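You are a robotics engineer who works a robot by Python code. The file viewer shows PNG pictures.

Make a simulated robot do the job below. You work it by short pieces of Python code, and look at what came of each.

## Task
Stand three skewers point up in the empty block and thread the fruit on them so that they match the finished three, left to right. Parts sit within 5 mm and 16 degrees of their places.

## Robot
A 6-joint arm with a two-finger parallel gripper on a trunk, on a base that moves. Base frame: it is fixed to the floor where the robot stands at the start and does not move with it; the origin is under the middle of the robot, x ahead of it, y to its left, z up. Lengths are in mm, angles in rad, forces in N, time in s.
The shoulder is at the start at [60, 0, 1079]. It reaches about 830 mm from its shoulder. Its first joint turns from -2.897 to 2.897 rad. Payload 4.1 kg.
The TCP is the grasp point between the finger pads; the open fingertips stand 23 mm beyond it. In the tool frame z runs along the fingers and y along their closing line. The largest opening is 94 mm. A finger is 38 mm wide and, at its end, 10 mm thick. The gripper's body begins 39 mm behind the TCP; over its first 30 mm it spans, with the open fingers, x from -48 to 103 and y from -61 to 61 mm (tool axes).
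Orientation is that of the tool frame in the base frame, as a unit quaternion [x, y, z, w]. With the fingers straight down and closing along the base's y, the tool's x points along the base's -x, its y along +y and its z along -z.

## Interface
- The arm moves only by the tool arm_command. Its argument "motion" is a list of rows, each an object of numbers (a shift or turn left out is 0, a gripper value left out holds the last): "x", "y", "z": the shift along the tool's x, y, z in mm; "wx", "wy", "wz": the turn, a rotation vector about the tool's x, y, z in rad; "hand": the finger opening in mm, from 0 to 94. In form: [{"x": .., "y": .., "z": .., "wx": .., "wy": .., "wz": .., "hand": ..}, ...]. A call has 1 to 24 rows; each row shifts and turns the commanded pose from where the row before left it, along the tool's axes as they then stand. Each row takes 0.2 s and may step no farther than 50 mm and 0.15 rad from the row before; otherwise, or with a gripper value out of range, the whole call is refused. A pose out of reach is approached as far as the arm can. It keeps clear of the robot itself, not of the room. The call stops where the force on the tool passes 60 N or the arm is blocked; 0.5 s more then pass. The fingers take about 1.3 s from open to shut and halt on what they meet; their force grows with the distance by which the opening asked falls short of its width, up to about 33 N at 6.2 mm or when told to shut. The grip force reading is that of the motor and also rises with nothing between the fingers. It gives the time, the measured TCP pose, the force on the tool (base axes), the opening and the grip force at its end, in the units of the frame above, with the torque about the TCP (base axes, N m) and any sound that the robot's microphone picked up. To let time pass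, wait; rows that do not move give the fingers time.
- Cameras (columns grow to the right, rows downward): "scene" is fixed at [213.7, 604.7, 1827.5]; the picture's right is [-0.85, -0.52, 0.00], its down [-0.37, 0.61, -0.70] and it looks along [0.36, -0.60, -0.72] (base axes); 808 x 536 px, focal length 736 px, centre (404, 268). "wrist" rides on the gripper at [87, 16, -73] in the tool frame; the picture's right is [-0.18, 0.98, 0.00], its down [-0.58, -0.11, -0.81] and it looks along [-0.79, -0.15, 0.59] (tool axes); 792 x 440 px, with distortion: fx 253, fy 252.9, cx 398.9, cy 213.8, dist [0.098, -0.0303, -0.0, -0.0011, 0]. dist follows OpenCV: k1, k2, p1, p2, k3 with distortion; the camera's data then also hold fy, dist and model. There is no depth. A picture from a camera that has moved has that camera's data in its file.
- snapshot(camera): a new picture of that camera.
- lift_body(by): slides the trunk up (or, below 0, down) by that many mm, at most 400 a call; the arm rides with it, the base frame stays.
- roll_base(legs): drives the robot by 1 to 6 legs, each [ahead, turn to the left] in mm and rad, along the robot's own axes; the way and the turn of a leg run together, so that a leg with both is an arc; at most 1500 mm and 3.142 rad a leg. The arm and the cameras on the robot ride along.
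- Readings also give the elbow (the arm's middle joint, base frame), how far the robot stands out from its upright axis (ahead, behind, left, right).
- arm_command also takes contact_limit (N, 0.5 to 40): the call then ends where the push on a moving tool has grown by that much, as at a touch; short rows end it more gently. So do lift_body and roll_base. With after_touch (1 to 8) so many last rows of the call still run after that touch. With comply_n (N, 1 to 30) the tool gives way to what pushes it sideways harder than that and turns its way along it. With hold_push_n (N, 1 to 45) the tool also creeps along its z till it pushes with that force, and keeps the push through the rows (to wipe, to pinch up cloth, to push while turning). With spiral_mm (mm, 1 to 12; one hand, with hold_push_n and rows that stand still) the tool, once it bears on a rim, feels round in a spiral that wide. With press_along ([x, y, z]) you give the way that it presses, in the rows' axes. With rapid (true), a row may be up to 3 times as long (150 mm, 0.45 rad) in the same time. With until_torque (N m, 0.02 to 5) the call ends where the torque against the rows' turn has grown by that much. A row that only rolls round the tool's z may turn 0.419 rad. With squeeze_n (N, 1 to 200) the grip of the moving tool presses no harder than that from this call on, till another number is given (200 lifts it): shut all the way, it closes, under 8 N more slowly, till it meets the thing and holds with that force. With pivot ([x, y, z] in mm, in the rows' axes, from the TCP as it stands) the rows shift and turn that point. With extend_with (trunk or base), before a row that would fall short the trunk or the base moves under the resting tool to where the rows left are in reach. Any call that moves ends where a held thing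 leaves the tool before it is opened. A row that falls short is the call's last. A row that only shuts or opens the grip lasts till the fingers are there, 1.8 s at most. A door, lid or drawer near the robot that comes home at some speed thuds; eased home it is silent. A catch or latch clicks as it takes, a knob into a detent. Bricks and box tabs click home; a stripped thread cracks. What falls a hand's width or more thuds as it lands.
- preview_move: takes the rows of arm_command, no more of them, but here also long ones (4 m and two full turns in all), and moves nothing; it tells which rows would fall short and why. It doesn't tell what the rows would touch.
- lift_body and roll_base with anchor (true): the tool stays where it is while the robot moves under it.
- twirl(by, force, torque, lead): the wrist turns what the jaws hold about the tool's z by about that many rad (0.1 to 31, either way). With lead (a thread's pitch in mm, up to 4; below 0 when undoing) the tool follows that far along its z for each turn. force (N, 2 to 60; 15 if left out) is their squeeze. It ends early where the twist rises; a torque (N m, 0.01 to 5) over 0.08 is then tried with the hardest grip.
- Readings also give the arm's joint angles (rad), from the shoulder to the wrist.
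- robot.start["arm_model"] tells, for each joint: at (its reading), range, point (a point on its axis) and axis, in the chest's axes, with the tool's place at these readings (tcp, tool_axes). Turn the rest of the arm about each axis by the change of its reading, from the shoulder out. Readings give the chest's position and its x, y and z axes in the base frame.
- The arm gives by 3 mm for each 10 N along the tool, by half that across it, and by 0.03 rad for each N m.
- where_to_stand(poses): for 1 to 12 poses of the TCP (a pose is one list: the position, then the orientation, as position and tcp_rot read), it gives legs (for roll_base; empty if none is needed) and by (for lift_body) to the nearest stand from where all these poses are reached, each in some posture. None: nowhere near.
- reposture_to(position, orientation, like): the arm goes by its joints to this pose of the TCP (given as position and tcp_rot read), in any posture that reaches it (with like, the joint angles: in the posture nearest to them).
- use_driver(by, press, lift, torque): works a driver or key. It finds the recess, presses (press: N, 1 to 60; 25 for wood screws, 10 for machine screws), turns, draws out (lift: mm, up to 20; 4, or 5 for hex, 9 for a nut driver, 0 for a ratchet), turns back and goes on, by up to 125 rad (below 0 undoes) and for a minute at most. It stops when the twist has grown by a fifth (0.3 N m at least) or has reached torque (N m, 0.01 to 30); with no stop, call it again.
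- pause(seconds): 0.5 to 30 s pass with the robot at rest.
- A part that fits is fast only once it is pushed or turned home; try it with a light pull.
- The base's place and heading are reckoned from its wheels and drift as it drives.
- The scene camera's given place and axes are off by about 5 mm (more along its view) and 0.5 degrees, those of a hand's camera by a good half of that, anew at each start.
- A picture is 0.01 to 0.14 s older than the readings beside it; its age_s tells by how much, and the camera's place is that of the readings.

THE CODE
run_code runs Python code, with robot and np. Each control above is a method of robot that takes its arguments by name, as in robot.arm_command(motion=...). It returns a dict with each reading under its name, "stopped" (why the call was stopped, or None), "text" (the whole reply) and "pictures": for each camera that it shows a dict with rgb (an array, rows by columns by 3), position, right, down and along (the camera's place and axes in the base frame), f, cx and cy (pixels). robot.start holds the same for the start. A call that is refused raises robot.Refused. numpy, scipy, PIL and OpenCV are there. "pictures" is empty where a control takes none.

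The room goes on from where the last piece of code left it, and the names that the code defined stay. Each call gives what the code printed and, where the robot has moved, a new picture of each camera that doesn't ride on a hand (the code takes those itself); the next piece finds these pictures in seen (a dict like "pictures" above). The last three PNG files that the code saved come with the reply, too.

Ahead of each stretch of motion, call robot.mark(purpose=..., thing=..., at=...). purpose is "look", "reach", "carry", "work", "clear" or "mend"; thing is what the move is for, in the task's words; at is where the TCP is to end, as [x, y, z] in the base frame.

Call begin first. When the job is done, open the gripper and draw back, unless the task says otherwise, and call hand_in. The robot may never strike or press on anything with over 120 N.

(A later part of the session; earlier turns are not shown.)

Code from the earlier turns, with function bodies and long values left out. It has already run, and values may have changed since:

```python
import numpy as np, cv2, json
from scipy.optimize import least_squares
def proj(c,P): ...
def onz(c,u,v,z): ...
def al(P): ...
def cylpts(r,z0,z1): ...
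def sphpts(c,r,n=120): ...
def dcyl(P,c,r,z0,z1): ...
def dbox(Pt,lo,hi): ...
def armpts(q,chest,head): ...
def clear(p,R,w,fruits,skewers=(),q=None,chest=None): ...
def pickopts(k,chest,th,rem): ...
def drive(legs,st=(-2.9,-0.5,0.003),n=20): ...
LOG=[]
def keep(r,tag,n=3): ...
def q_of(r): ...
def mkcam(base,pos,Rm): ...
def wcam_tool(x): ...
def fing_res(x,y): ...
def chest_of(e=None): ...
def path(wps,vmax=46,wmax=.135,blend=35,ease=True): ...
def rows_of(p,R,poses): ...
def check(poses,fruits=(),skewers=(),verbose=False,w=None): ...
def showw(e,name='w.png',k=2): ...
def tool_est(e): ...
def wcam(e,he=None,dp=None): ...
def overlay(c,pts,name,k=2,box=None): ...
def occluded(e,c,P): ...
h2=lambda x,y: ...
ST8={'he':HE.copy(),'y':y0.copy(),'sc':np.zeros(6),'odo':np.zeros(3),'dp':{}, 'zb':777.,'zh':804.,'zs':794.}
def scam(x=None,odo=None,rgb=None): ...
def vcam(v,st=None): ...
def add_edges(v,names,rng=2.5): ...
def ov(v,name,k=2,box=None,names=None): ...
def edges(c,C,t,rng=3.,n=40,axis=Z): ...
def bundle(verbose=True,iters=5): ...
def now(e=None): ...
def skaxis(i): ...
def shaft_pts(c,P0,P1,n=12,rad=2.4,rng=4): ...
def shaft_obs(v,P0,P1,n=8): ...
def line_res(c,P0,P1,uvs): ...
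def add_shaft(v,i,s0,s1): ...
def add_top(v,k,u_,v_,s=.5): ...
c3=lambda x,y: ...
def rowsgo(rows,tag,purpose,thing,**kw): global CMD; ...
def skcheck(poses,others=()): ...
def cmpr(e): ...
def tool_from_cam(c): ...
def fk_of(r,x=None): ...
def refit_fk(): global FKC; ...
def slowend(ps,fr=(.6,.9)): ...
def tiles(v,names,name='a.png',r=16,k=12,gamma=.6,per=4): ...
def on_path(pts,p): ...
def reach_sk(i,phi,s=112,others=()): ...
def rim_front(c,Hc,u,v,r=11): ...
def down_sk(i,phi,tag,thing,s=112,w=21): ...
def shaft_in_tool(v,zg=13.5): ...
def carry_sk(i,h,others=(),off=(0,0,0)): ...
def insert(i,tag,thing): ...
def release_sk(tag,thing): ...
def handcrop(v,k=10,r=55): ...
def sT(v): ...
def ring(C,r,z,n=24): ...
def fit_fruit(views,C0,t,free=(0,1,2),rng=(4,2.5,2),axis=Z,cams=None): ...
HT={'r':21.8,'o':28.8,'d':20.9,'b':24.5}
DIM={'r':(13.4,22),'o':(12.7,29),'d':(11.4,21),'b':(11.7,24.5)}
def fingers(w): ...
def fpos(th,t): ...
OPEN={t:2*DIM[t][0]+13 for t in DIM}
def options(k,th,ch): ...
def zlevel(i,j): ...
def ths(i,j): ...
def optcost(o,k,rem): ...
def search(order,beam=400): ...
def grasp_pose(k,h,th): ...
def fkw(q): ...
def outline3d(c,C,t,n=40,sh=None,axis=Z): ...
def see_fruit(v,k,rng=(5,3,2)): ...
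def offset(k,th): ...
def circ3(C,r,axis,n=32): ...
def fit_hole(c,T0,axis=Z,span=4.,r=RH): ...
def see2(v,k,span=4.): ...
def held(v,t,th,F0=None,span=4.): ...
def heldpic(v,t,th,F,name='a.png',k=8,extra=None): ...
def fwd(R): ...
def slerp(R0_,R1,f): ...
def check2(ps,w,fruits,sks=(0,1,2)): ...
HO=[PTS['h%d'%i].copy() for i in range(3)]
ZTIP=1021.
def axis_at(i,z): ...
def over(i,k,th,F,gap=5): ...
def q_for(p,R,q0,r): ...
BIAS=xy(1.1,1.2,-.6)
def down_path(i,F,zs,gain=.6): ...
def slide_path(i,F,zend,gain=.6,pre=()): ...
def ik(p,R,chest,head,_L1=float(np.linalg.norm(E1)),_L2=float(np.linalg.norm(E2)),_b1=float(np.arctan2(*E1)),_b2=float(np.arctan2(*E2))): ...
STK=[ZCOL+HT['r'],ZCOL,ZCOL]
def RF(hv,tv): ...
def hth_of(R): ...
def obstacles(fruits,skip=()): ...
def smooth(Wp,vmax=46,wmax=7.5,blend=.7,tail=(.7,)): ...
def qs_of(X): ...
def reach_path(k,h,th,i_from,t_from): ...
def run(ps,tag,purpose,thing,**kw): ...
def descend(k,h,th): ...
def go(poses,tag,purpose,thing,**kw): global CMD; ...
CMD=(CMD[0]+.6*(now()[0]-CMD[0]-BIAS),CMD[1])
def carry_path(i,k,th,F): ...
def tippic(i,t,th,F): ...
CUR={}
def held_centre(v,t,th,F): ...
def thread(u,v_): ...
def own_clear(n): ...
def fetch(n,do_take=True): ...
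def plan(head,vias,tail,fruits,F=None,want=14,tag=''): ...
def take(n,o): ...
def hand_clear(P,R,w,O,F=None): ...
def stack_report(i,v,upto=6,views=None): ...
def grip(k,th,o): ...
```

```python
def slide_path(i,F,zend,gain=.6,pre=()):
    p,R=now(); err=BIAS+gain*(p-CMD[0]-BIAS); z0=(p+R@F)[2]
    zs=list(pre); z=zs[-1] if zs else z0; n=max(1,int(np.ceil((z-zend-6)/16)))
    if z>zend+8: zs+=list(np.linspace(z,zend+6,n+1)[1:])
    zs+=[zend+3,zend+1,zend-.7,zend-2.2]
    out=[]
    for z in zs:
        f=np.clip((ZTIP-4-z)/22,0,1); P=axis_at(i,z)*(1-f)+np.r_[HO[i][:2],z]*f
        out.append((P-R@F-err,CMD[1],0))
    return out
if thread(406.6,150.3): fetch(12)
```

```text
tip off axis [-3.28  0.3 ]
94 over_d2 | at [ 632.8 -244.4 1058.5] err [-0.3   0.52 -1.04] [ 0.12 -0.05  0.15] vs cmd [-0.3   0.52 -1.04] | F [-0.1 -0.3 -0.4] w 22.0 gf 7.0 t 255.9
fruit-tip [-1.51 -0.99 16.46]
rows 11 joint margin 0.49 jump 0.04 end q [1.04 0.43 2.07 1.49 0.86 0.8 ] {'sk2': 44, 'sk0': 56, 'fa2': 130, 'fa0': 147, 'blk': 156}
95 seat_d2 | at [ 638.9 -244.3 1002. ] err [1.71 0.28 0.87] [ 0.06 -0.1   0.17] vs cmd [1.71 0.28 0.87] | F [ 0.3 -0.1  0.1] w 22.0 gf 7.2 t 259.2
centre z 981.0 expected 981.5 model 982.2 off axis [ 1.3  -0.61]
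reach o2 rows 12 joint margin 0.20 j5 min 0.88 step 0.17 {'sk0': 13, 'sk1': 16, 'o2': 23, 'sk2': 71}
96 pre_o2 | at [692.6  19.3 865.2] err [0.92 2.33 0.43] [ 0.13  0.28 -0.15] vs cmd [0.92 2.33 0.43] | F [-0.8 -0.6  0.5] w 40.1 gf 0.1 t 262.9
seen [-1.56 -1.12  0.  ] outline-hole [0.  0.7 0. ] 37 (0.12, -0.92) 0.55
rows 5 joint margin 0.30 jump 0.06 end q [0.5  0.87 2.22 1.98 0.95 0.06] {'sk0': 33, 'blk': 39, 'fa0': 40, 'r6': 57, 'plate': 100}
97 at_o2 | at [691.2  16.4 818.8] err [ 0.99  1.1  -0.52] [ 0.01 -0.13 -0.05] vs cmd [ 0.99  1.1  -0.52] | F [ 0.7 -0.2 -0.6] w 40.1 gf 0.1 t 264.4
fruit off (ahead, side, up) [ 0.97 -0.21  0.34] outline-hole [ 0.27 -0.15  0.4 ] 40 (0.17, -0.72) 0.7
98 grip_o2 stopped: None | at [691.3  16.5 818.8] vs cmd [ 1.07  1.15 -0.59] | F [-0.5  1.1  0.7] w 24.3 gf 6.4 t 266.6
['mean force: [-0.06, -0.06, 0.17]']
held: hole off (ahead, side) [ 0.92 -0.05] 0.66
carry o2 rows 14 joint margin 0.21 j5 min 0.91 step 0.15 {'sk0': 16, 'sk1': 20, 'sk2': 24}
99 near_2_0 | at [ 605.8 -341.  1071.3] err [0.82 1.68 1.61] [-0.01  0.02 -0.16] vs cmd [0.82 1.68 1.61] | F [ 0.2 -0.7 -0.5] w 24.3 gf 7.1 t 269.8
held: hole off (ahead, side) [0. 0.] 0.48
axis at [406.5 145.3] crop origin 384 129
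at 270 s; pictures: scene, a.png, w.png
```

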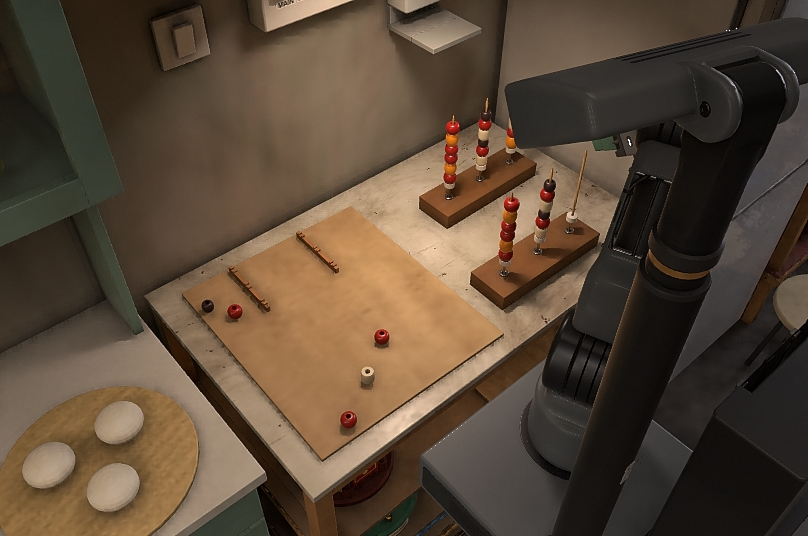

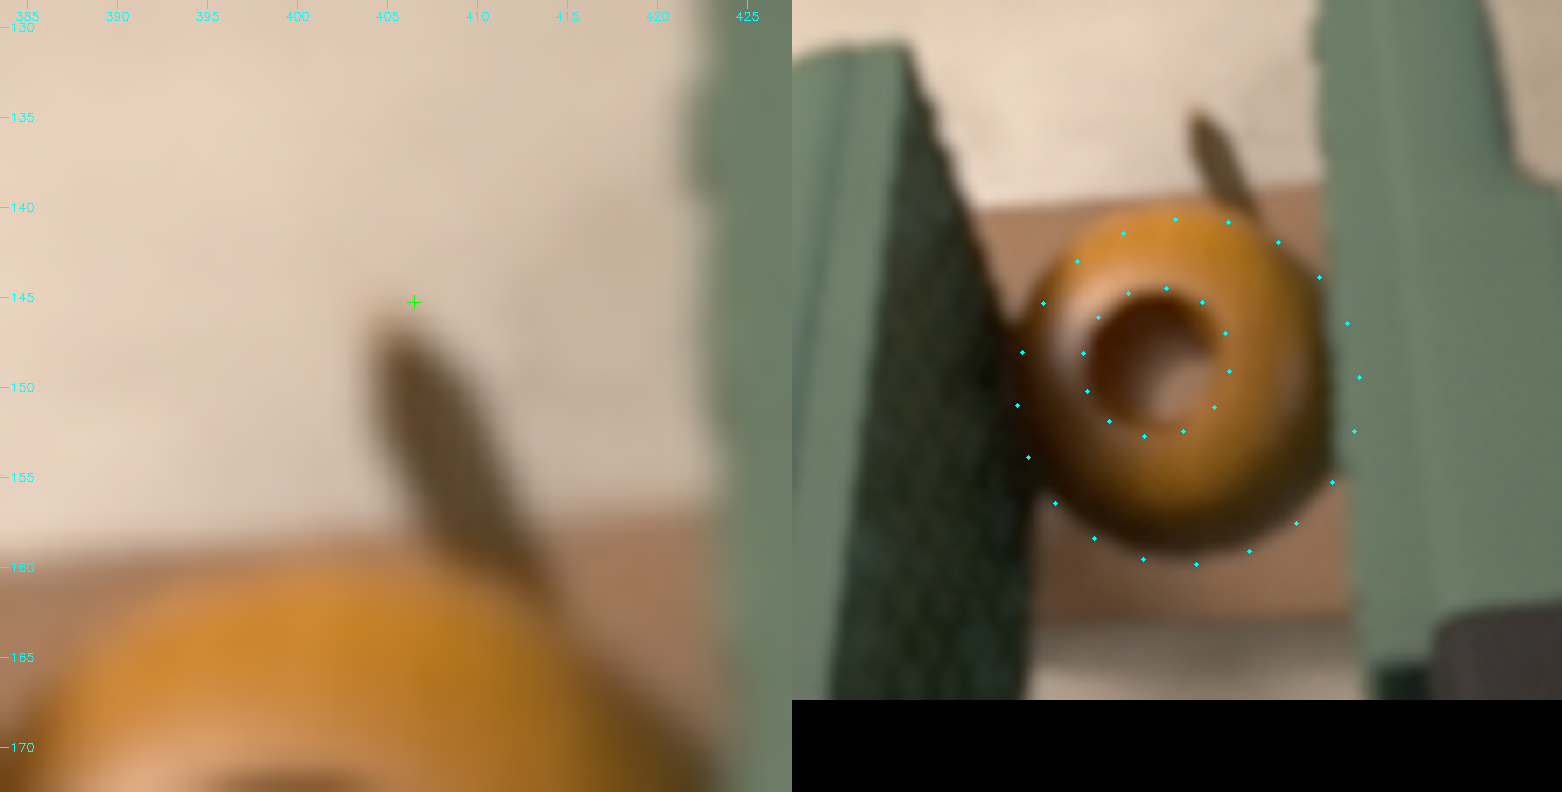

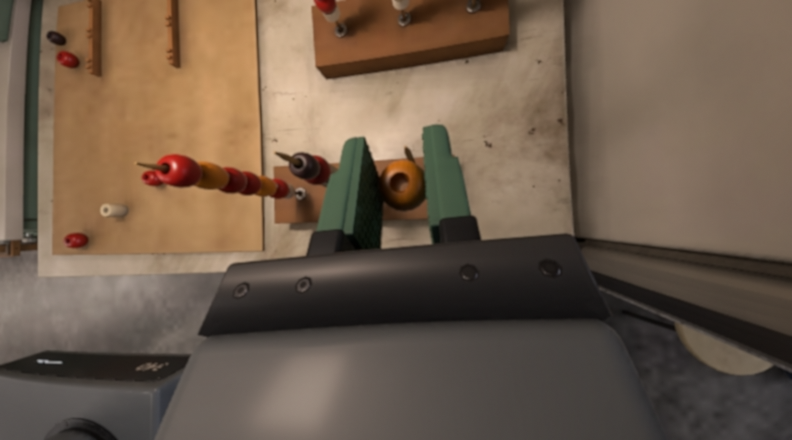

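```python
if thread(405.0,146.3): fetch(13)
```

```text
tip off axis [-0.55  1.02]
100 over_o2 | at [ 636.8 -340.  1057.5] err [ 1.33 -0.36 -0.39] [-0.01 -0.03 -0.01] vs cmd [ 1.33 -0.36 -0.39] | F [0.6 0.2 0. ] w 24.3 gf 6.5 t 271.0
fruit-tip [ 0.34 -1.73 19.82]
rows 18 joint margin 0.82 jump 0.04 end q [1.14 0.87 1.71 1.51 0.89 0.7 ] {'blk': 43, 'sk1': 45, 'fa1': 123, 'sk0': 137, 'fa0': 176}
101 seat_o2 | at [ 636.8 -339.2  890.2] err [0.99 0.52 2.57] [ 0.05 -0.01 -0.07] vs cmd [0.99 0.52 0.  ] | F [-0.   0.4  1.3] w 24.3 gf 6.5 t 279.0
["stopped in row 18: the force on the tool changed by as much as was asked; the commanded pose now lies on the row's line, as far along as the tool got"]
centre z 873.6 expected 872.7 model 872.7 off axis [-0.22  0.08]
reach r6 rows 15 joint margin 0.21 j5 min 0.91 step 0.15 {'sk0': 14, 'sk2': 18, 'r6': 28, 'sk1': 34}
102 pre_r6 | at [682.4 117.7 860.6] err [ 0.8   0.63 -2.54] [-0.07 -0.24 -0.27] vs cmd [ 0.8   0.63 -2.54] | F [ 0.1 -1.  -1.1] w 40.4 gf 0.1 t 283.0
seen [-1.16 -1.24  0.  ] outline-hole [-0.3  0.7  0. ] 40 (0.16, -0.3) 0.58
rows 5 joint margin 0.34 jump 0.05 end q [0.28 0.88 2.18 1.76 0.96 0.1 ] {'b1': 43, 'sk0': 69, 'fa0': 75, 'blk': 76, 'plate': 130}
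103 at_r6 | at [682.6 117.5 819.5] err [2.1  1.45 0.49] [-0.07 -0.22 -0.28] vs cmd [2.1  1.45 0.49] | F [-1.1  0.2 -0.6] w 40.4 gf 0.1 t 284.4
fruit off (ahead, side, up) [-0.51 -0.28 -1.91] outline-hole [ 0.21 -0.34  0.32] 36 (0.26, -0.25) 0.72
104 grip_r6 stopped: None | at [682.2 118.2 818.4] vs cmd [1.4  1.91 0.59] | F [ 0.2 -0.3  0.9] w 26.7 gf 7.3 t 286.5
held: hole off (ahead, side) [-0.63 -0.03] 0.66
carry r6 rows 15 joint margin 0.20 j5 min 0.95 step 0.13 {'sk0': 16, 'sk1': 18, 'sk2': 22}
105 near_2_1 | at [ 610.2 -339.8 1067.2] err [ 4.01  2.78 -2.04] [-0.14  0.27  0.07] vs cmd [ 4.01  2.78 -2.04] | F [-1.2 -0.1 -0.8] w 26.6 gf 6.9 t 290.0
held: hole off (ahead, side) [-0.19  0.05] 0.38
axis at [407.9 149.8] crop origin 385 133
at 290 s; pictures: scene, a.png, w.png
```

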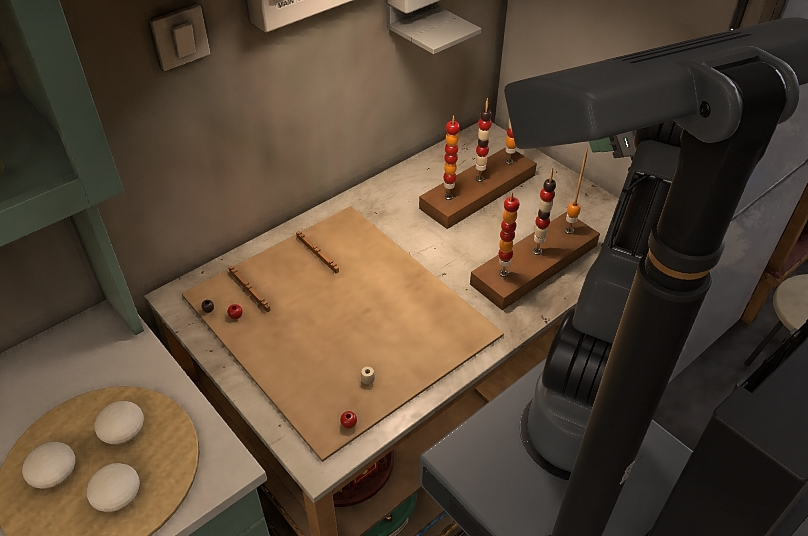

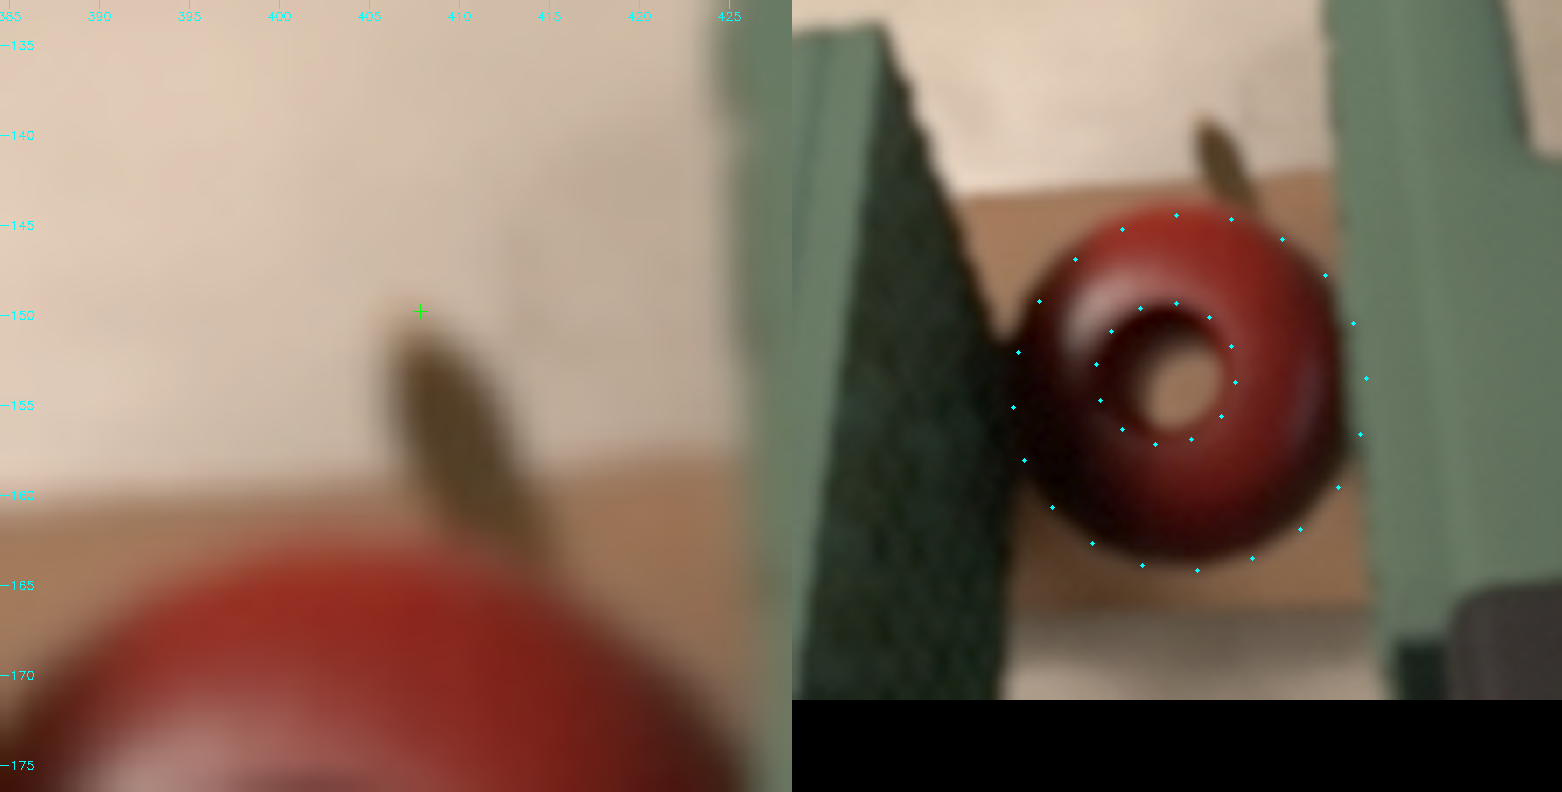

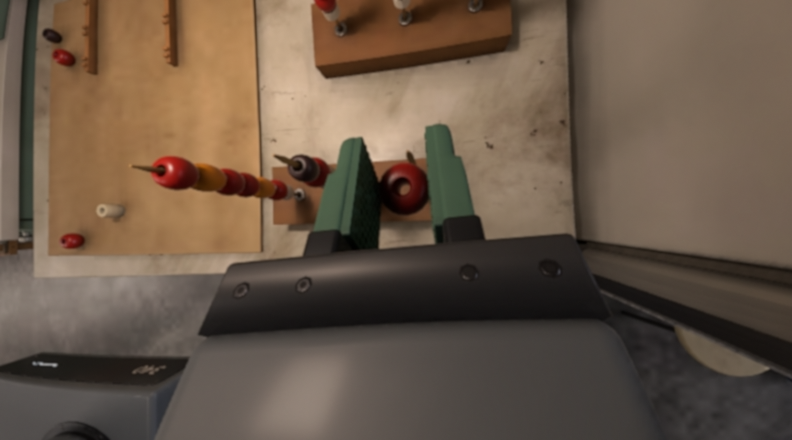

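```python
if thread(406.9,150.3): fetch(14)
```

```text
tip off axis [-0.26  0.61]
106 over_r6 | at [ 637.2 -340.  1058.3] err [ 1.13  0.22 -0.48] [-0.09  0.2   0.05] vs cmd [ 1.13  0.22 -0.48] | F [ 0.1  0.8 -0.3] w 26.6 gf 6.8 t 291.2
fruit-tip [-1.   -1.54 17.54]
rows 16 joint margin 0.82 jump 0.04 end q [1.14 0.8  1.73 1.47 0.89 0.76] {'sk1': 45, 'blk': 71, 'fa1': 123, 'sk0': 136, 'fa0': 180}
107 seat_r6 | at [ 637.7 -336.7  918.2] err [0.43 3.1  2.08] [-0.07  0.13  0.05] vs cmd [0.43 3.1  2.08] | F [-0.2  0.3  1.2] w 26.6 gf 6.9 t 297.9
centre z 898.4 expected 898.0 model 898.0 off axis [-0.68  2.37]
reach b1 rows 16 joint margin 0.20 j5 min 0.91 step 0.14 {'sk0': 19, 'sk2': 20, 'b1': 23, 'sk1': 34}
108 pre_b1 | at [631.6 190.3 862.5] err [-0.69  0.81 -0.61] [-0.07  0.09 -0.05] vs cmd [-0.69  0.81 -0.61] | F [-0.2  0.6 -0.2] w 37.9 gf 0.1 t 302.6
seen [-1.83 -0.18  0.  ] outline-hole [-0.2 -1.   0. ] 39 (0.23, -1.12) 0.46
rows 5 joint margin 0.33 jump 0.05 end q [0.11 0.88 2.19 1.51 0.98 0.09] {'r4': 47, 'blk': 116, 'sk0': 120, 'fa0': 126, 'plate': 139}
109 at_b1 | at [633.3 191.3 818. ] err [ 2.11  1.84 -0.11] [-0.02  0.09  0.03] vs cmd [ 2.11  1.84 -0.11] | F [0.1 0.  0.6] w 37.9 gf 0.1 t 304.2
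fruit off (ahead, side, up) [-1.   -0.99 -0.49] outline-hole [-0.2   0.44 -0.3 ] 40 (0.49, -1.66) 0.6
110 grip_b1 stopped: None | at [632.8 190.8 817.7] vs cmd [ 2.04  1.03 -0.63] | F [ 0.4 -0.8  0.5] w 22.9 gf 6.6 t 306.6
held: hole off (ahead, side) [-0.84 -0.39] 0.46
carry b1 rows 16 joint margin 0.20 j5 min 0.98 step 0.12 {'sk0': 16, 'sk1': 19, 'sk2': 23}
111 near_2_2 | at [ 609.1 -341.6 1068.1] err [ 2.51  1.32 -0.92] [ 0.02 -0.15  0.19] vs cmd [ 2.51  1.32 -0.92] | F [1.  0.6 0.8] w 23.0 gf 6.1 t 310.3
held: hole off (ahead, side) [-0.39  0.11] 0.43
axis at [405.6 149.3] crop origin 383 133
at 310 s; pictures: scene, a.png, w.png
```

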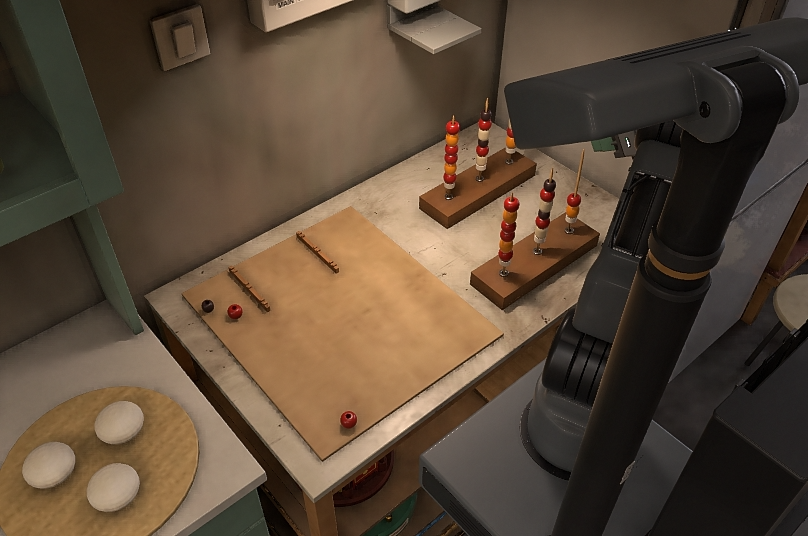

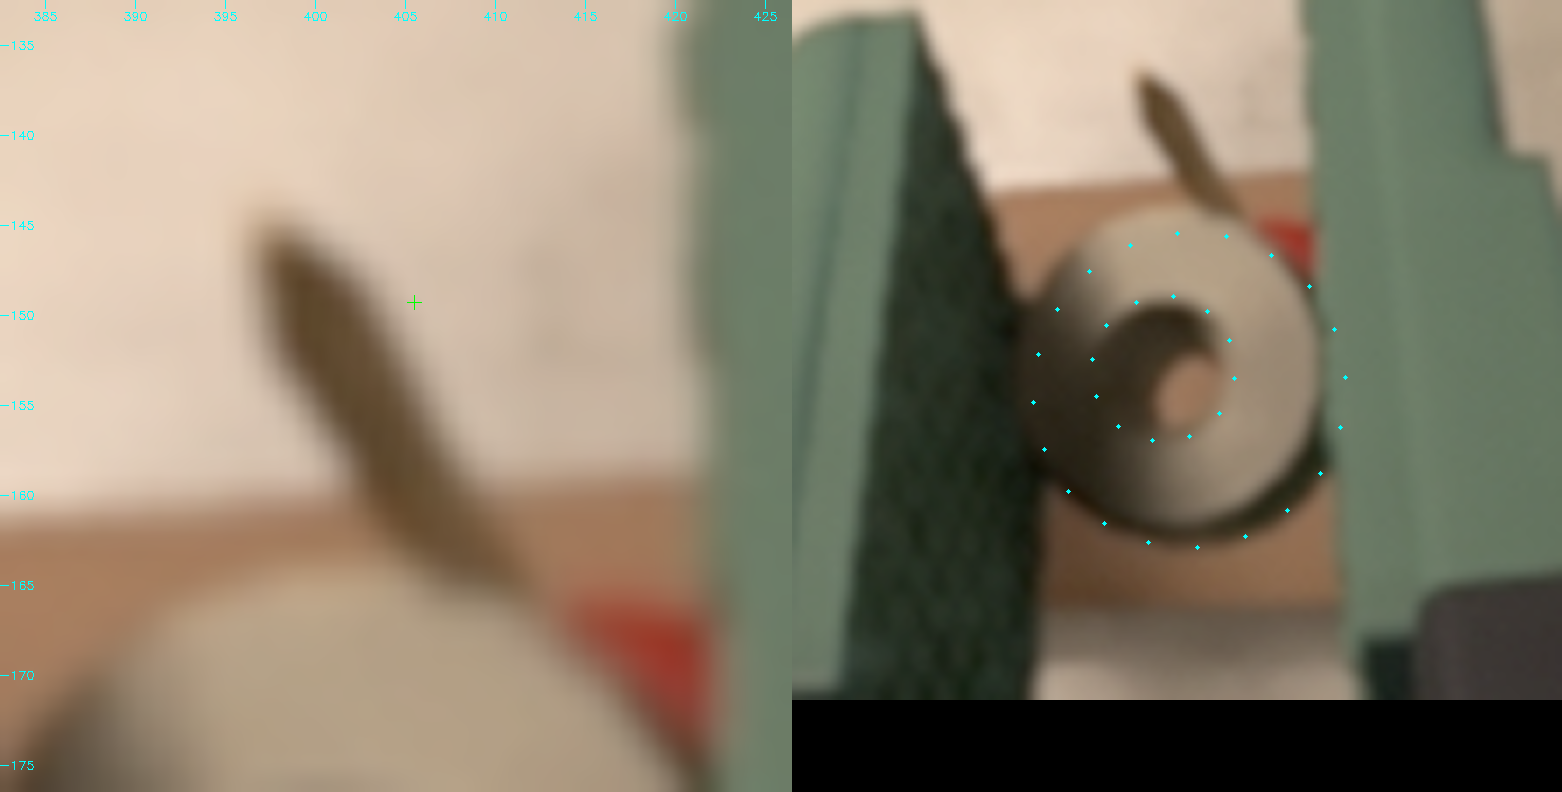

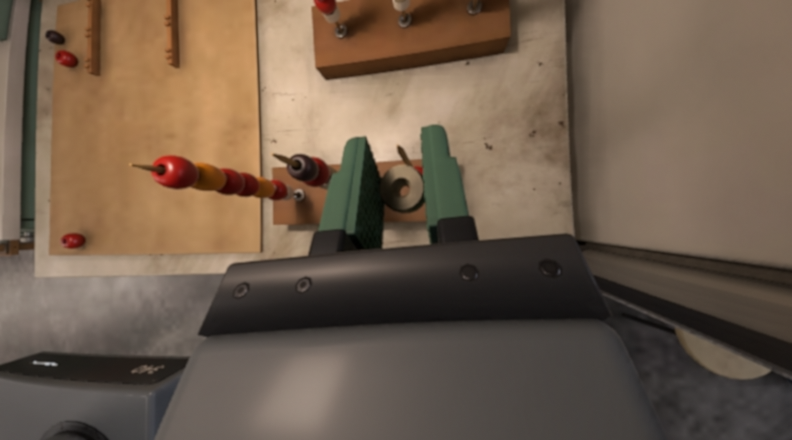

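```python
if thread(397.3,144.6): fetch(15)
```

```text
tip off axis [3.39 5.21]
112 over_b1 | at [ 641.5 -333.6 1056.3] err [ 0.94  1.86 -1.84] [ 0.04 -0.06  0.25] vs cmd [ 0.94  1.86 -1.84] | F [-0.4 -0.   0.2] w 23.0 gf 6.6 t 311.4
fruit-tip [-0.68  0.63 17.12]
rows 15 joint margin 0.83 jump 0.04 end q [1.14 0.75 1.73 1.43 0.9  0.82] {'sk1': 46, 'blk': 93, 'fa1': 126, 'sk0': 138, 'fa0': 185}
113 seat_b1 | at [ 638.7 -340.1  939.5] err [0.92 0.86 1.17] [ 0.08 -0.1   0.11] vs cmd [0.92 0.86 0.  ] | F [-0.2 -0.4  1. ] w 23.0 gf 6.9 t 317.6
["stopped in row 15: the force on the tool changed by as much as was asked; the commanded pose now lies on the row's line, as far along as the tool got"]
centre z 921.3 expected 921.1 model 921.1 off axis [-0.09 -0.66]
reach r4 rows 18 joint margin 0.20 j5 min 0.92 step 0.15 {'sk2': 22, 'r4': 28, 'sk0': 33, 'sk1': 33}
114 pre_r4 | at [586.9 270.2 863.9] err [1.99 1.63 0.79] [-0.12 -0.08 -0.01] vs cmd [1.99 1.63 0.79] | F [-1.1  0.1  0.3] w 39.4 gf 0.1 t 322.4
seen [-0.78 -0.74  0.  ] outline-hole [-0.4  0.3  0. ] 32 (0.14, -0.26) 0.58
rows 5 joint margin 0.35 jump 0.05 end q [-0.14  0.88  2.17  1.41  0.99  0.1 ] {'plate': 134, 'column': 170, 'blk': 188, 'sk0': 201, 'fa0': 207}
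115 at_r4 | at [586.3 270.2 818. ] err [2.58 2.52 0.46] [-0.02 -0.08  0.24] vs cmd [2.58 2.52 0.46] | F [0.3 0.2 0.1] w 39.4 gf 0.0 t 323.7
fruit off (ahead, side, up) [-0.7  -0.89 -0.47] outline-hole [ 0.26 -0.19  0.38] 36 (0.14, -0.31) 0.7
116 grip_r4 stopped: None | at [585.6 269.1 817.3] vs cmd [ 2.02  1.1  -0.65] | F [-0.1  0.2 -0.1] w 27.5 gf 4.2 t 325.9
held: hole off (ahead, side) [-0.34 -0.11] 0.67
carry r4 rows 18 joint margin 0.20 j5 min 1.00 step 0.13 {'sk0': 16, 'sk1': 19, 'sk2': 22}
117 near_2_3 | at [ 605.6 -344.  1065.1] err [-0.36 -1.38 -3.1 ] [ 0.1  -0.07 -0.09] vs cmd [-0.36 -1.38 -3.1 ] | F [-0.4  0.3 -0.5] w 27.5 gf 4.1 t 329.9
held: hole off (ahead, side) [-0.39  0.11] 0.39
axis at [400.6 142.5] crop origin 378 126
at 330 s; pictures: scene, a.png, w.png
```

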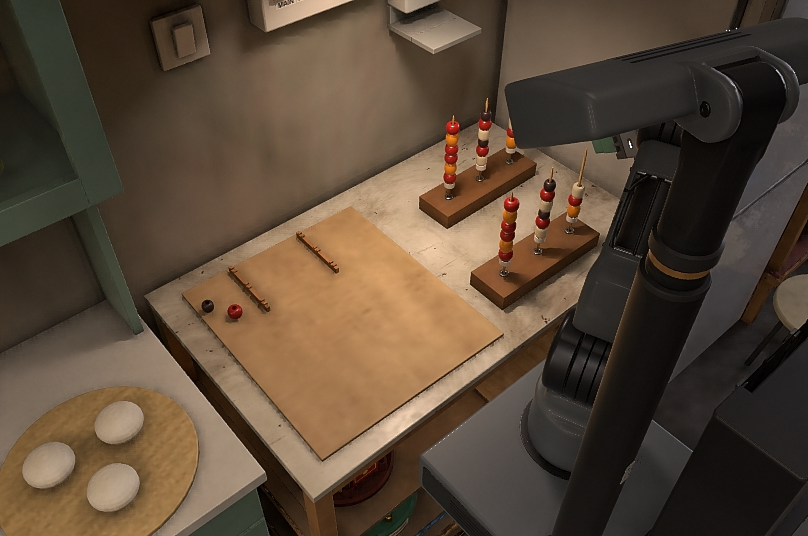

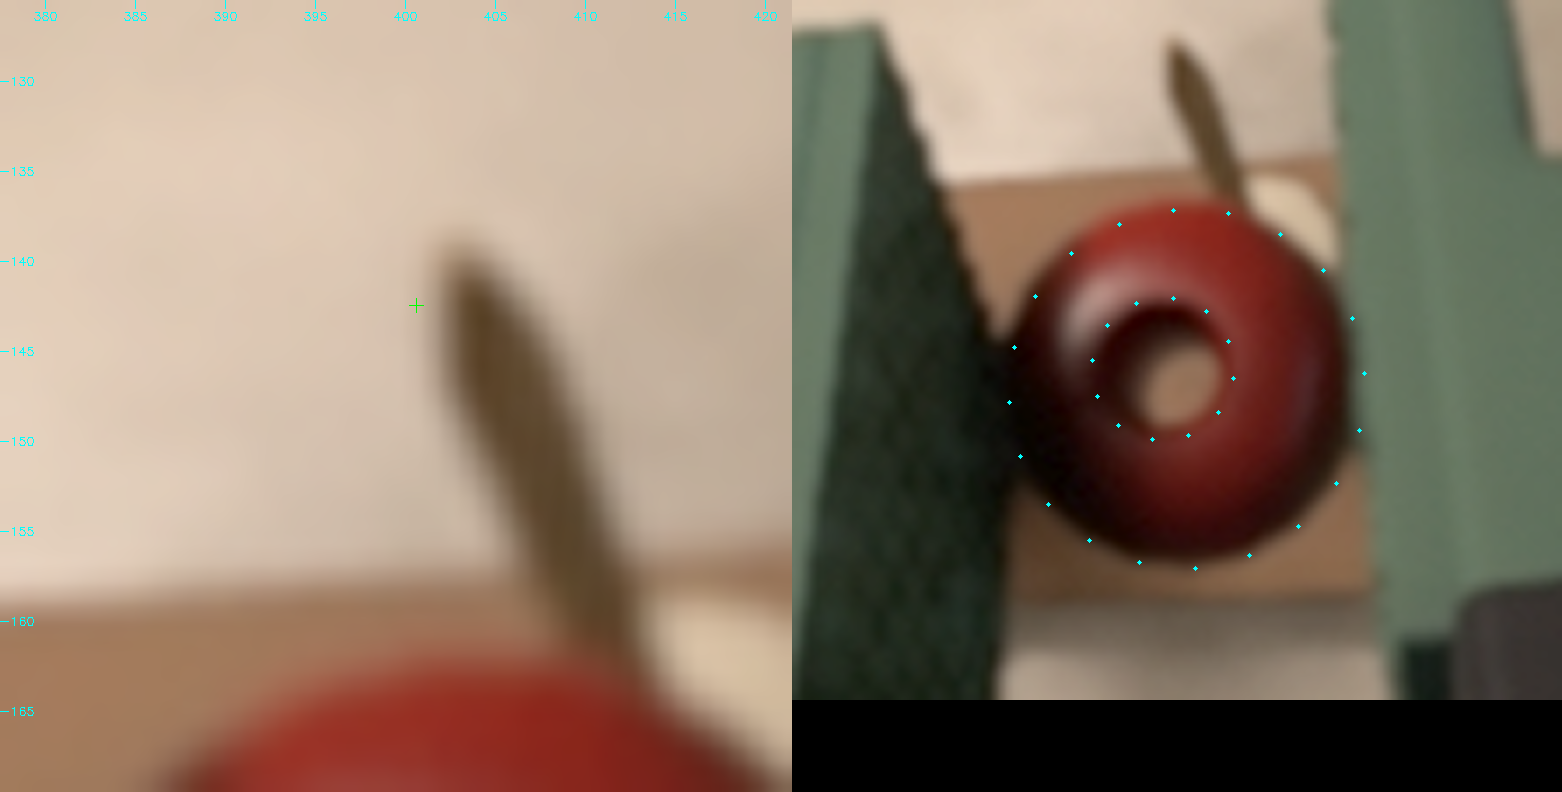

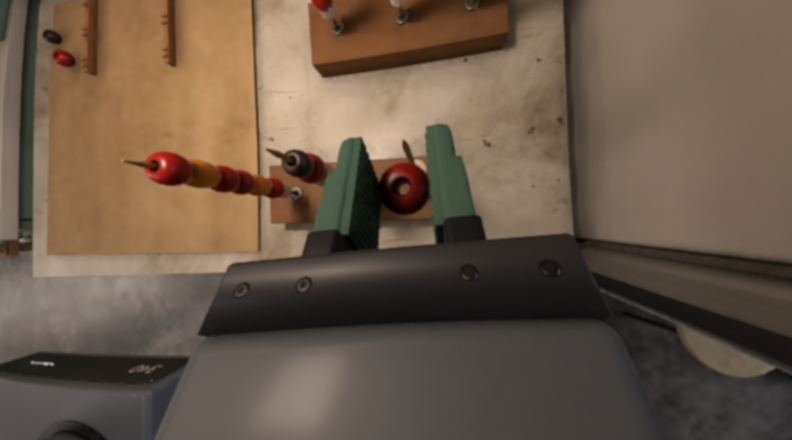

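```python
if thread(402.9,138.8): fetch(16)
```

```text
tip off axis [ 2.16 -1.52]
118 over_r4 | at [ 639.8 -340.6 1057.3] err [ 0.06  0.42 -0.87] [-0.03 -0.13 -0.05] vs cmd [ 0.06  0.42 -0.87] | F [ 0.7 -0.5 -0.1] w 27.5 gf 3.9 t 331.1
fruit-tip [-0.49  0.11 17.53]
rows 13 joint margin 0.82 jump 0.05 end q [1.14 0.7  1.74 1.4  0.91 0.87] {'sk1': 45, 'blk': 116, 'fa1': 130, 'sk0': 137, 'fa0': 191}
119 seat_r4 | at [ 637.7 -339.   963.9] err [0.19 1.01 2.31] [ 0.04 -0.16  0.02] vs cmd [0.19 1.01 2.31] | F [-0.1 -0.1  1.5] w 27.5 gf 3.9 t 335.9
centre z 945.1 expected 944.3 model 944.3 off axis [-0.39  0.21]
reach d1 rows 22 joint margin 0.21 j5 min 0.42 step 0.28 {'sk0': 14, 'sk1': 26, 'd1': 30, 'sk2': 38}
120 pre_d1 | at [956.9 328.4 861.5] err [ 1.66  3.11 -2.57] [ 0.22  0.1  -0.07] vs cmd [ 1.66  3.11 -2.57] | F [-0.1  0.7  0.6] w 36.3 gf 0.1 t 341.4
seen [-0.62 -0.84  0.  ] outline-hole [-0.6  0.2  0. ] 40 (0.09, -0.59) 0.63
rows 5 joint margin 0.64 jump 0.03 end q [-0.29  1.32  0.84  0.53  0.46  2.33] {'r1': 21, 'bar1': 30, 'bar2': 166, 'fa0': 275, 'fa1': 365}
121 at_d1 | at [955.6 322.6 818. ] err [ 1.23 -1.04 -1.84] [ 0.19  0.19 -0.06] vs cmd [ 1.23 -1.04 -1.84] | F [-0.7  0.5 -0.6] w 36.3 gf 0.0 t 342.7
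fruit off (ahead, side, up) [ 1.93 -2.93  0.41] outline-hole [-0.47 -0.87 -0.32] 11 (0.07, -0.86) 0.46
122 grip_d1 stopped: None | at [955.5 327.1 819.7] vs cmd [1.43 0.96 0.36] | F [-0.5 -0.9  1.2] w 21.8 gf 4.4 t 344.4
held: hole off (ahead, side) [-4.87 -1.63] 0.43
carry d1 rows 21 joint margin 0.65 j5 min 0.45 step 0.18 {'sk1': 15, 'sk2': 16, 'r1': 41, 'sk0': 49}
123 near_2_4 | at [ 618.6 -343.6 1069.7] err [-0.08  3.04 -1.8 ] [ 0.16  0.24 -0.08] vs cmd [-0.08  3.04 -1.8 ] | F [-0.3 -0.3  0.2] w 21.8 gf 5.0 t 349.0
held: hole off (ahead, side) [ 1.04 -1.3 ] 0.59
axis at [403.3 132.3] crop origin 381 116
at 349 s; pictures: scene, a.png, w.png
```

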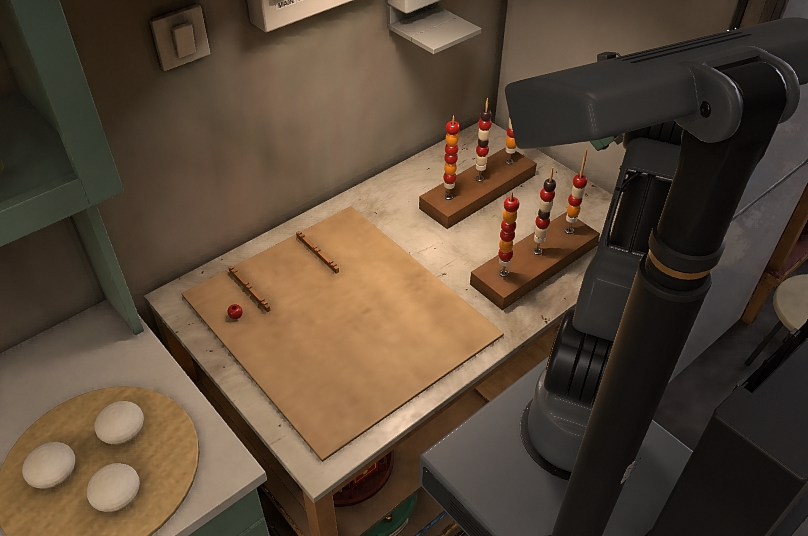

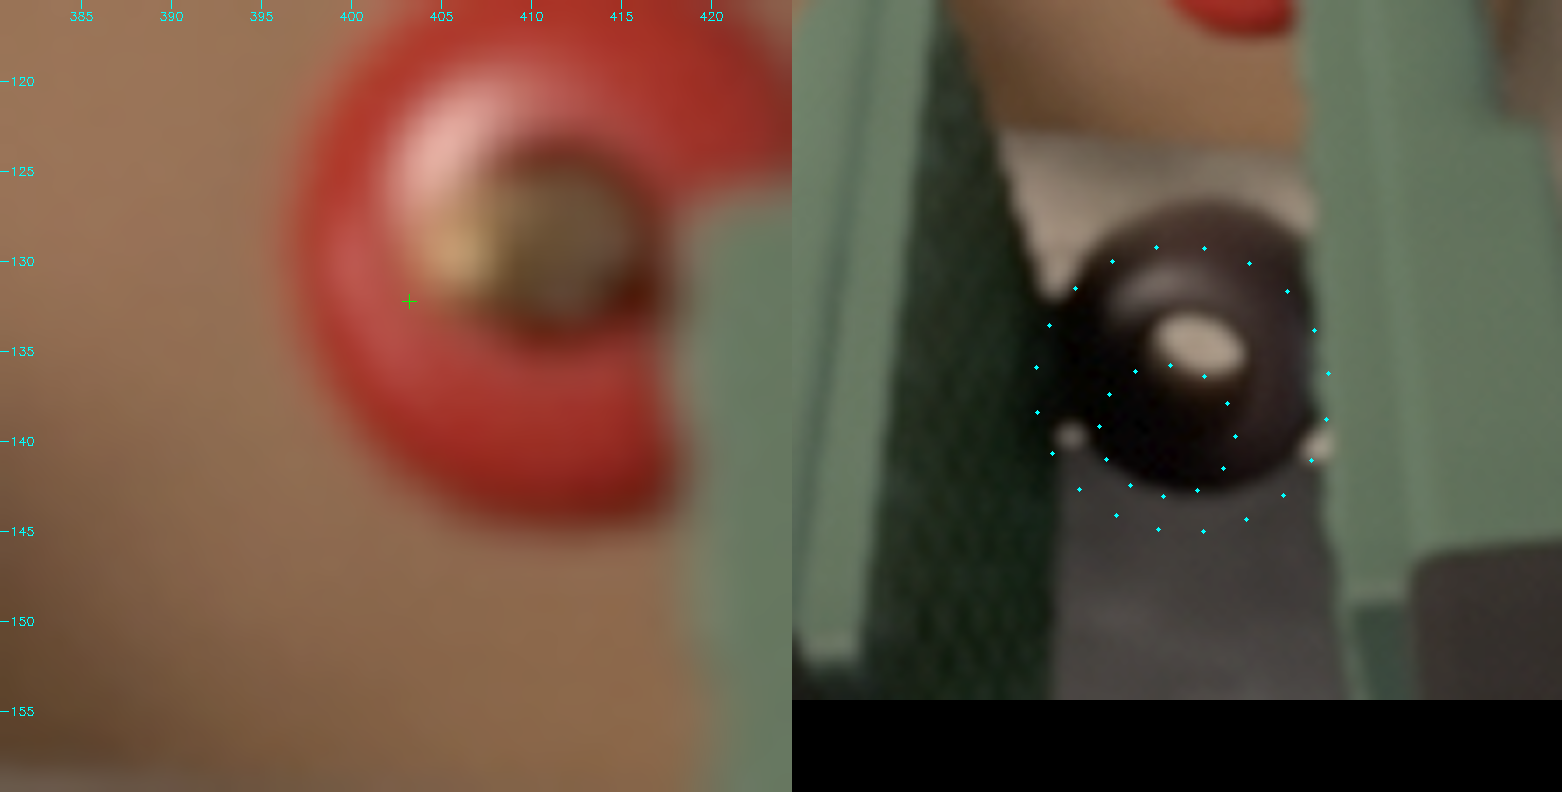

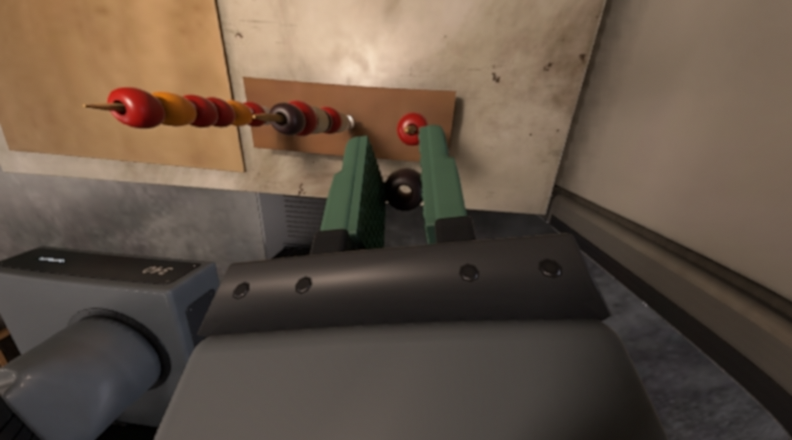

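```python
print(DIM,HT,OPEN)
from PIL import Image
print(LOG[-1].keys() if isinstance(LOG[-1],dict) else type(LOG[-1]))
ims=[]
for v in (121,122,123):
    c=vcam(v); rgb=c['rgb'] if isinstance(c,dict) else c.rgb
    ims.append(np.array(Image.fromarray(rgb[150:230,365:445]).resize((640,640),Image.BICUBIC)))
im=np.hstack(ims).astype(float)/255
Image.fromarray((im**.55*255).astype('uint8')).save('a.png')
```

```text
{'r': (13.4, 22), 'o': (12.7, 29), 'd': (11.4, 21), 'b': (11.7, 24.5)} {'r': 21.8, 'o': 28.8, 'd': 20.9, 'b': 24.5} {'r': 39.8, 'o': 38.4, 'd': 35.8, 'b': 36.4}
dict_keys(['tag', 'r', 'p', 'R', 'wrist', 'scene', 'aim', 'pe', 'Re', 'cmd'])
at 349 s; pictures: a.png
```

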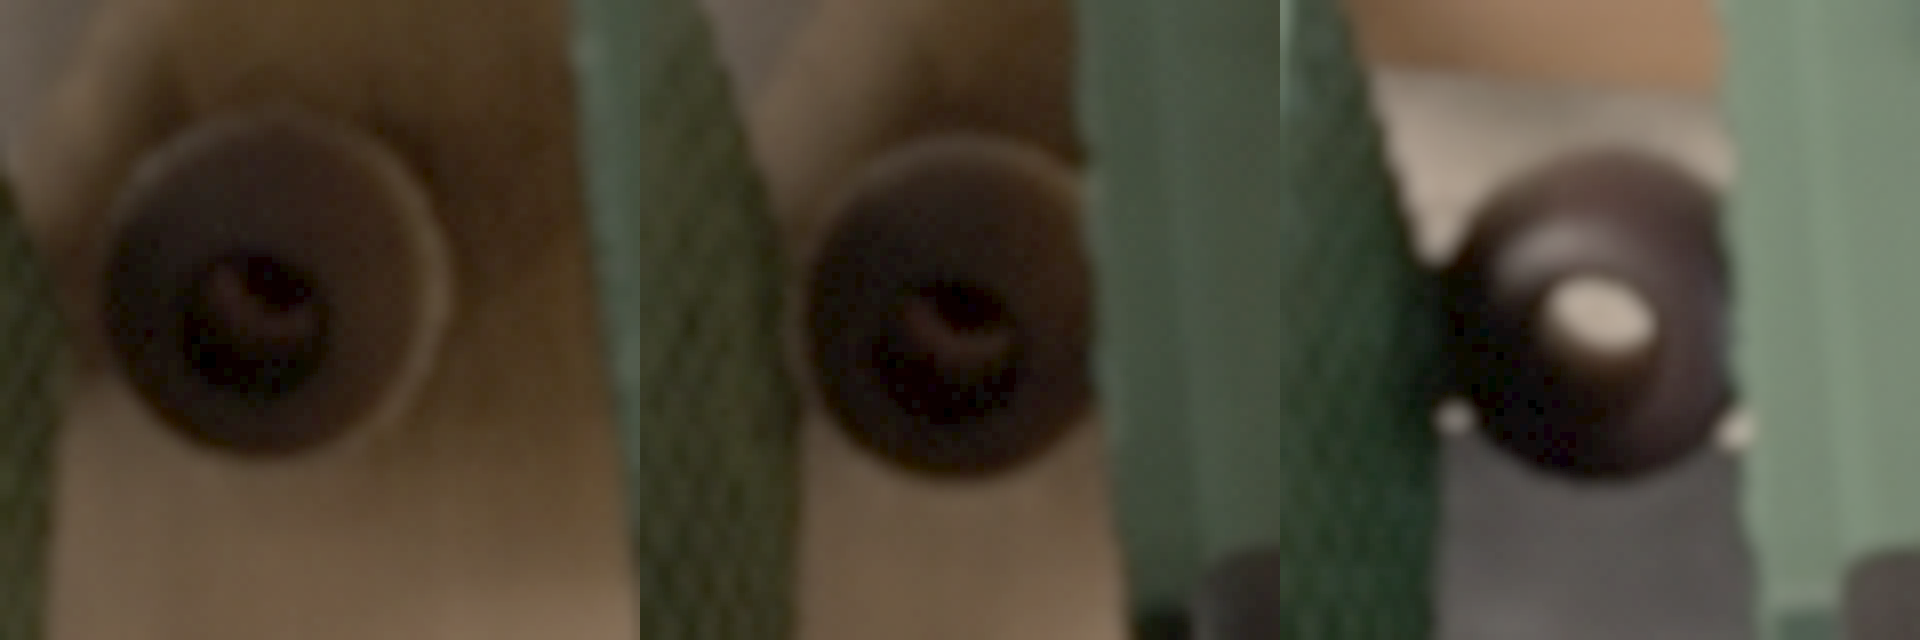

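```python
th=35; a_=np.radians(th); up_=np.array([np.sin(a_),0,-np.cos(a_)]); fw_=np.array([np.cos(a_),0,np.sin(a_)])
F0_=fpos(th,'d'); print('nominal',F0_, 'CUR',CUR['F'], (CUR['F']-F0_)@fw_,(CUR['F']-F0_)@up_)
dz_=(CUR['F']-F0_)@up_
res_=[]
for v in (122,123):
    c=wcam_tool(ST8['he']); c['rgb']=LOG[v]['wrist']['rgb']
    C=F0_+up_*dz_
    for rg in (4,2.5,2):
        ed=edges(c,C,'d',rg,axis=up_); ed=[np.array([x[i] for x in ed]) for i in range(3)]
        f=least_squares(lambda d:((proj(c,outline3d(c,C+fw_*d[0]+np.array([0,d[1],0]),'d',axis=up_))[ed[0]]-ed[1])*ed[2]).sum(1),[0,0],loss='soft_l1',f_scale=.5)
        C=C+fw_*f.x[0]+np.array([0,f.x[1],0])
    print(v,C,(C-F0_)@fw_,len(f.fun),np.median(np.abs(f.fun)),f.fun.mean()); res_.append(C)
    held(v,'d',35,C,1.5)
Fd=res_[1]
heldpic(123,'d',35,Fd,'a.png',k=7); heldpic(122,'d',35,Fd,'b.png',k=7)
```

```text
nominal [-13.4   0.   16.4] CUR [-17.71  -2.28  14.96] -4.355218189347058 -1.294243215464351
122 [-14.69  -0.73  17.07] -0.6731537904584552 14 0.24184389485973695 0.11092868332717377
held: hole off (ahead, side) [0.1 0.6] 0.39
123 [-15.03  -0.22  16.84] -1.0788461870700015 24 0.29155324754692374 0.35239122673192275
held: hole off (ahead, side) [-2.53 -1.26] 0.38
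at 349 s; pictures: a.png, b.png
```

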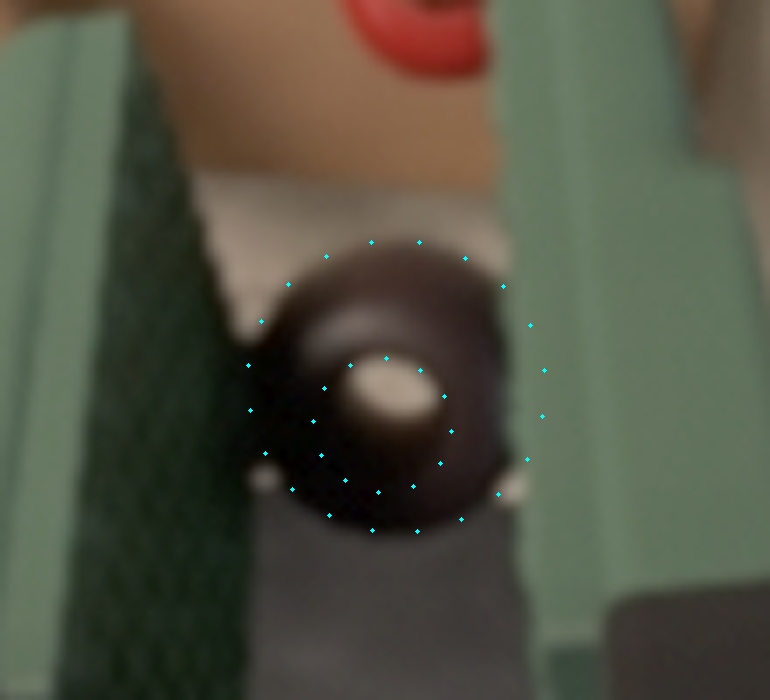

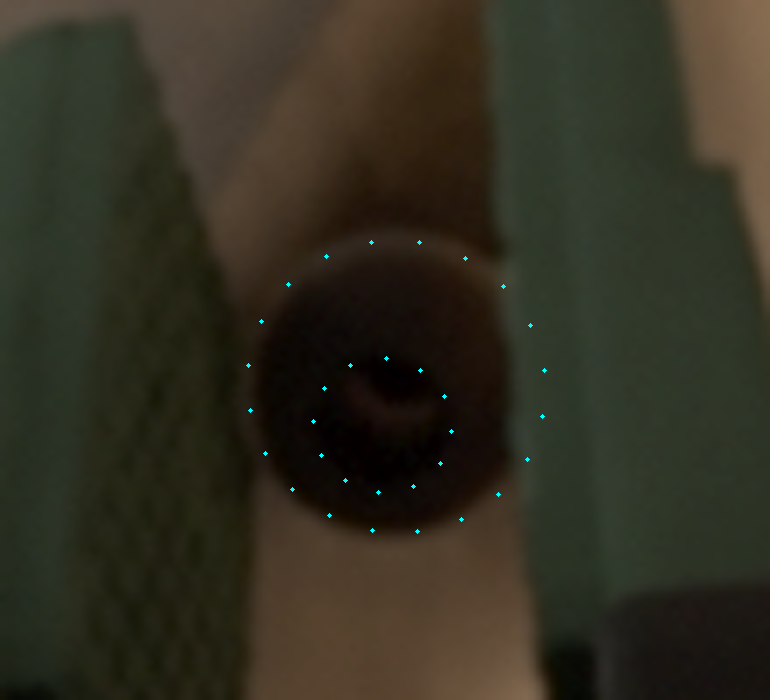

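```python
CUR['F']=(res_[0]+res_[1])/2
c=vcam(123)
for z in (STK[2],1005,1021): print(z,proj(c,np.r_[HO[2][:2],z]).round(1))
print(al(onz(c,411.5,129,STK[2])-HO[2]), al(onz(c,405.3,129.3,ZTIP)-HO[2]))
```

```text
955.1999999999998 [410.8 129.3]
1005 [405.6 131.3]
1021 [403.3 132.3]
[  0.28  -0.52 138.41] [  1.69  -1.11 204.21]
at 349 s; pictures: none, as the robot has not moved
```

```python
if thread(405.2,129.6):
    fetch(17,False); showw(LOG[-1],k=1)
    c=vcam(len(LOG)-1); Image.fromarray(((np.array(Image.fromarray(c['rgb'][140:240,350:460]).resize((880,800),Image.BICUBIC))/255.)**.6*255).astype('uint8')).save('a.png')
```

```text
tip off axis [ 1.53 -1.06]
124 over_d1 | at [ 648.3 -341.9 1062. ] err [ 1.42 -0.18  1.11] [ 0.06  0.21 -0.05] vs cmd [ 1.42 -0.18  1.11] | F [-0.4  0.3 -0.2] w 21.8 gf 4.9 t 350.1
fruit-tip [ 0.74 -2.07 18.59]
rows 12 joint margin 0.99 jump 0.03 end q [1.05 0.65 1.57 0.78 0.88 1.38] {'sk1': 44, 'fa1': 133, 'sk0': 135, 'blk': 140, 'fa0': 197}
125 seat_d1 | at [ 645.8 -338.7  987.4] err [0.99 0.59 1.79] [ 0.03  0.15 -0.09] vs cmd [0.99 0.59 1.79] | F [0.1 0.3 1.9] w 21.8 gf 4.7 t 354.2
centre z 965.0 expected 965.6 model 965.6 off axis [-0.25  0.05]
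reach r1 rows 22 joint margin 0.35 j5 min 0.65 step 0.20 {'sk0': 13, 'r1': 28, 'bar': 42, 'sk2': 43}
126 pre_r1 | at [911.7 294.  864.6] err [2.87 0.12 0.58] [-0.19  0.15 -0.27] vs cmd [2.87 0.12 0.58] | F [0.4 0.1 1.2] w 39.9 gf 0.0 t 359.6
seen [-1.39 -0.81  0.  ] outline-hole [-0.2  0.2  0. ] 40 (0.14, -0.11) 0.57
rows 5 joint margin 0.85 jump 0.05 end q [-0.21  1.21  1.08  0.86  0.64  1.58] {'bar1': 13, 'bar2': 127, 'fa0': 255, 'blk': 319, 'sk0': 339}
127 at_r1 | at [907.7 294.3 817.2] err [ 0.96  0.76 -1.32] [-0.19  0.04  0.1 ] vs cmd [ 0.96  0.76 -1.32] | F [0.5 0.3 0.5] w 39.5 gf 0.1 t 360.9
fruit off (ahead, side, up) [-0.09  1.45  1.22] outline-hole [ 0.15 -0.09  0.1 ] 12 (0.17, -0.72) 0.47
at 361 s; pictures: scene, w.png, a.png
```

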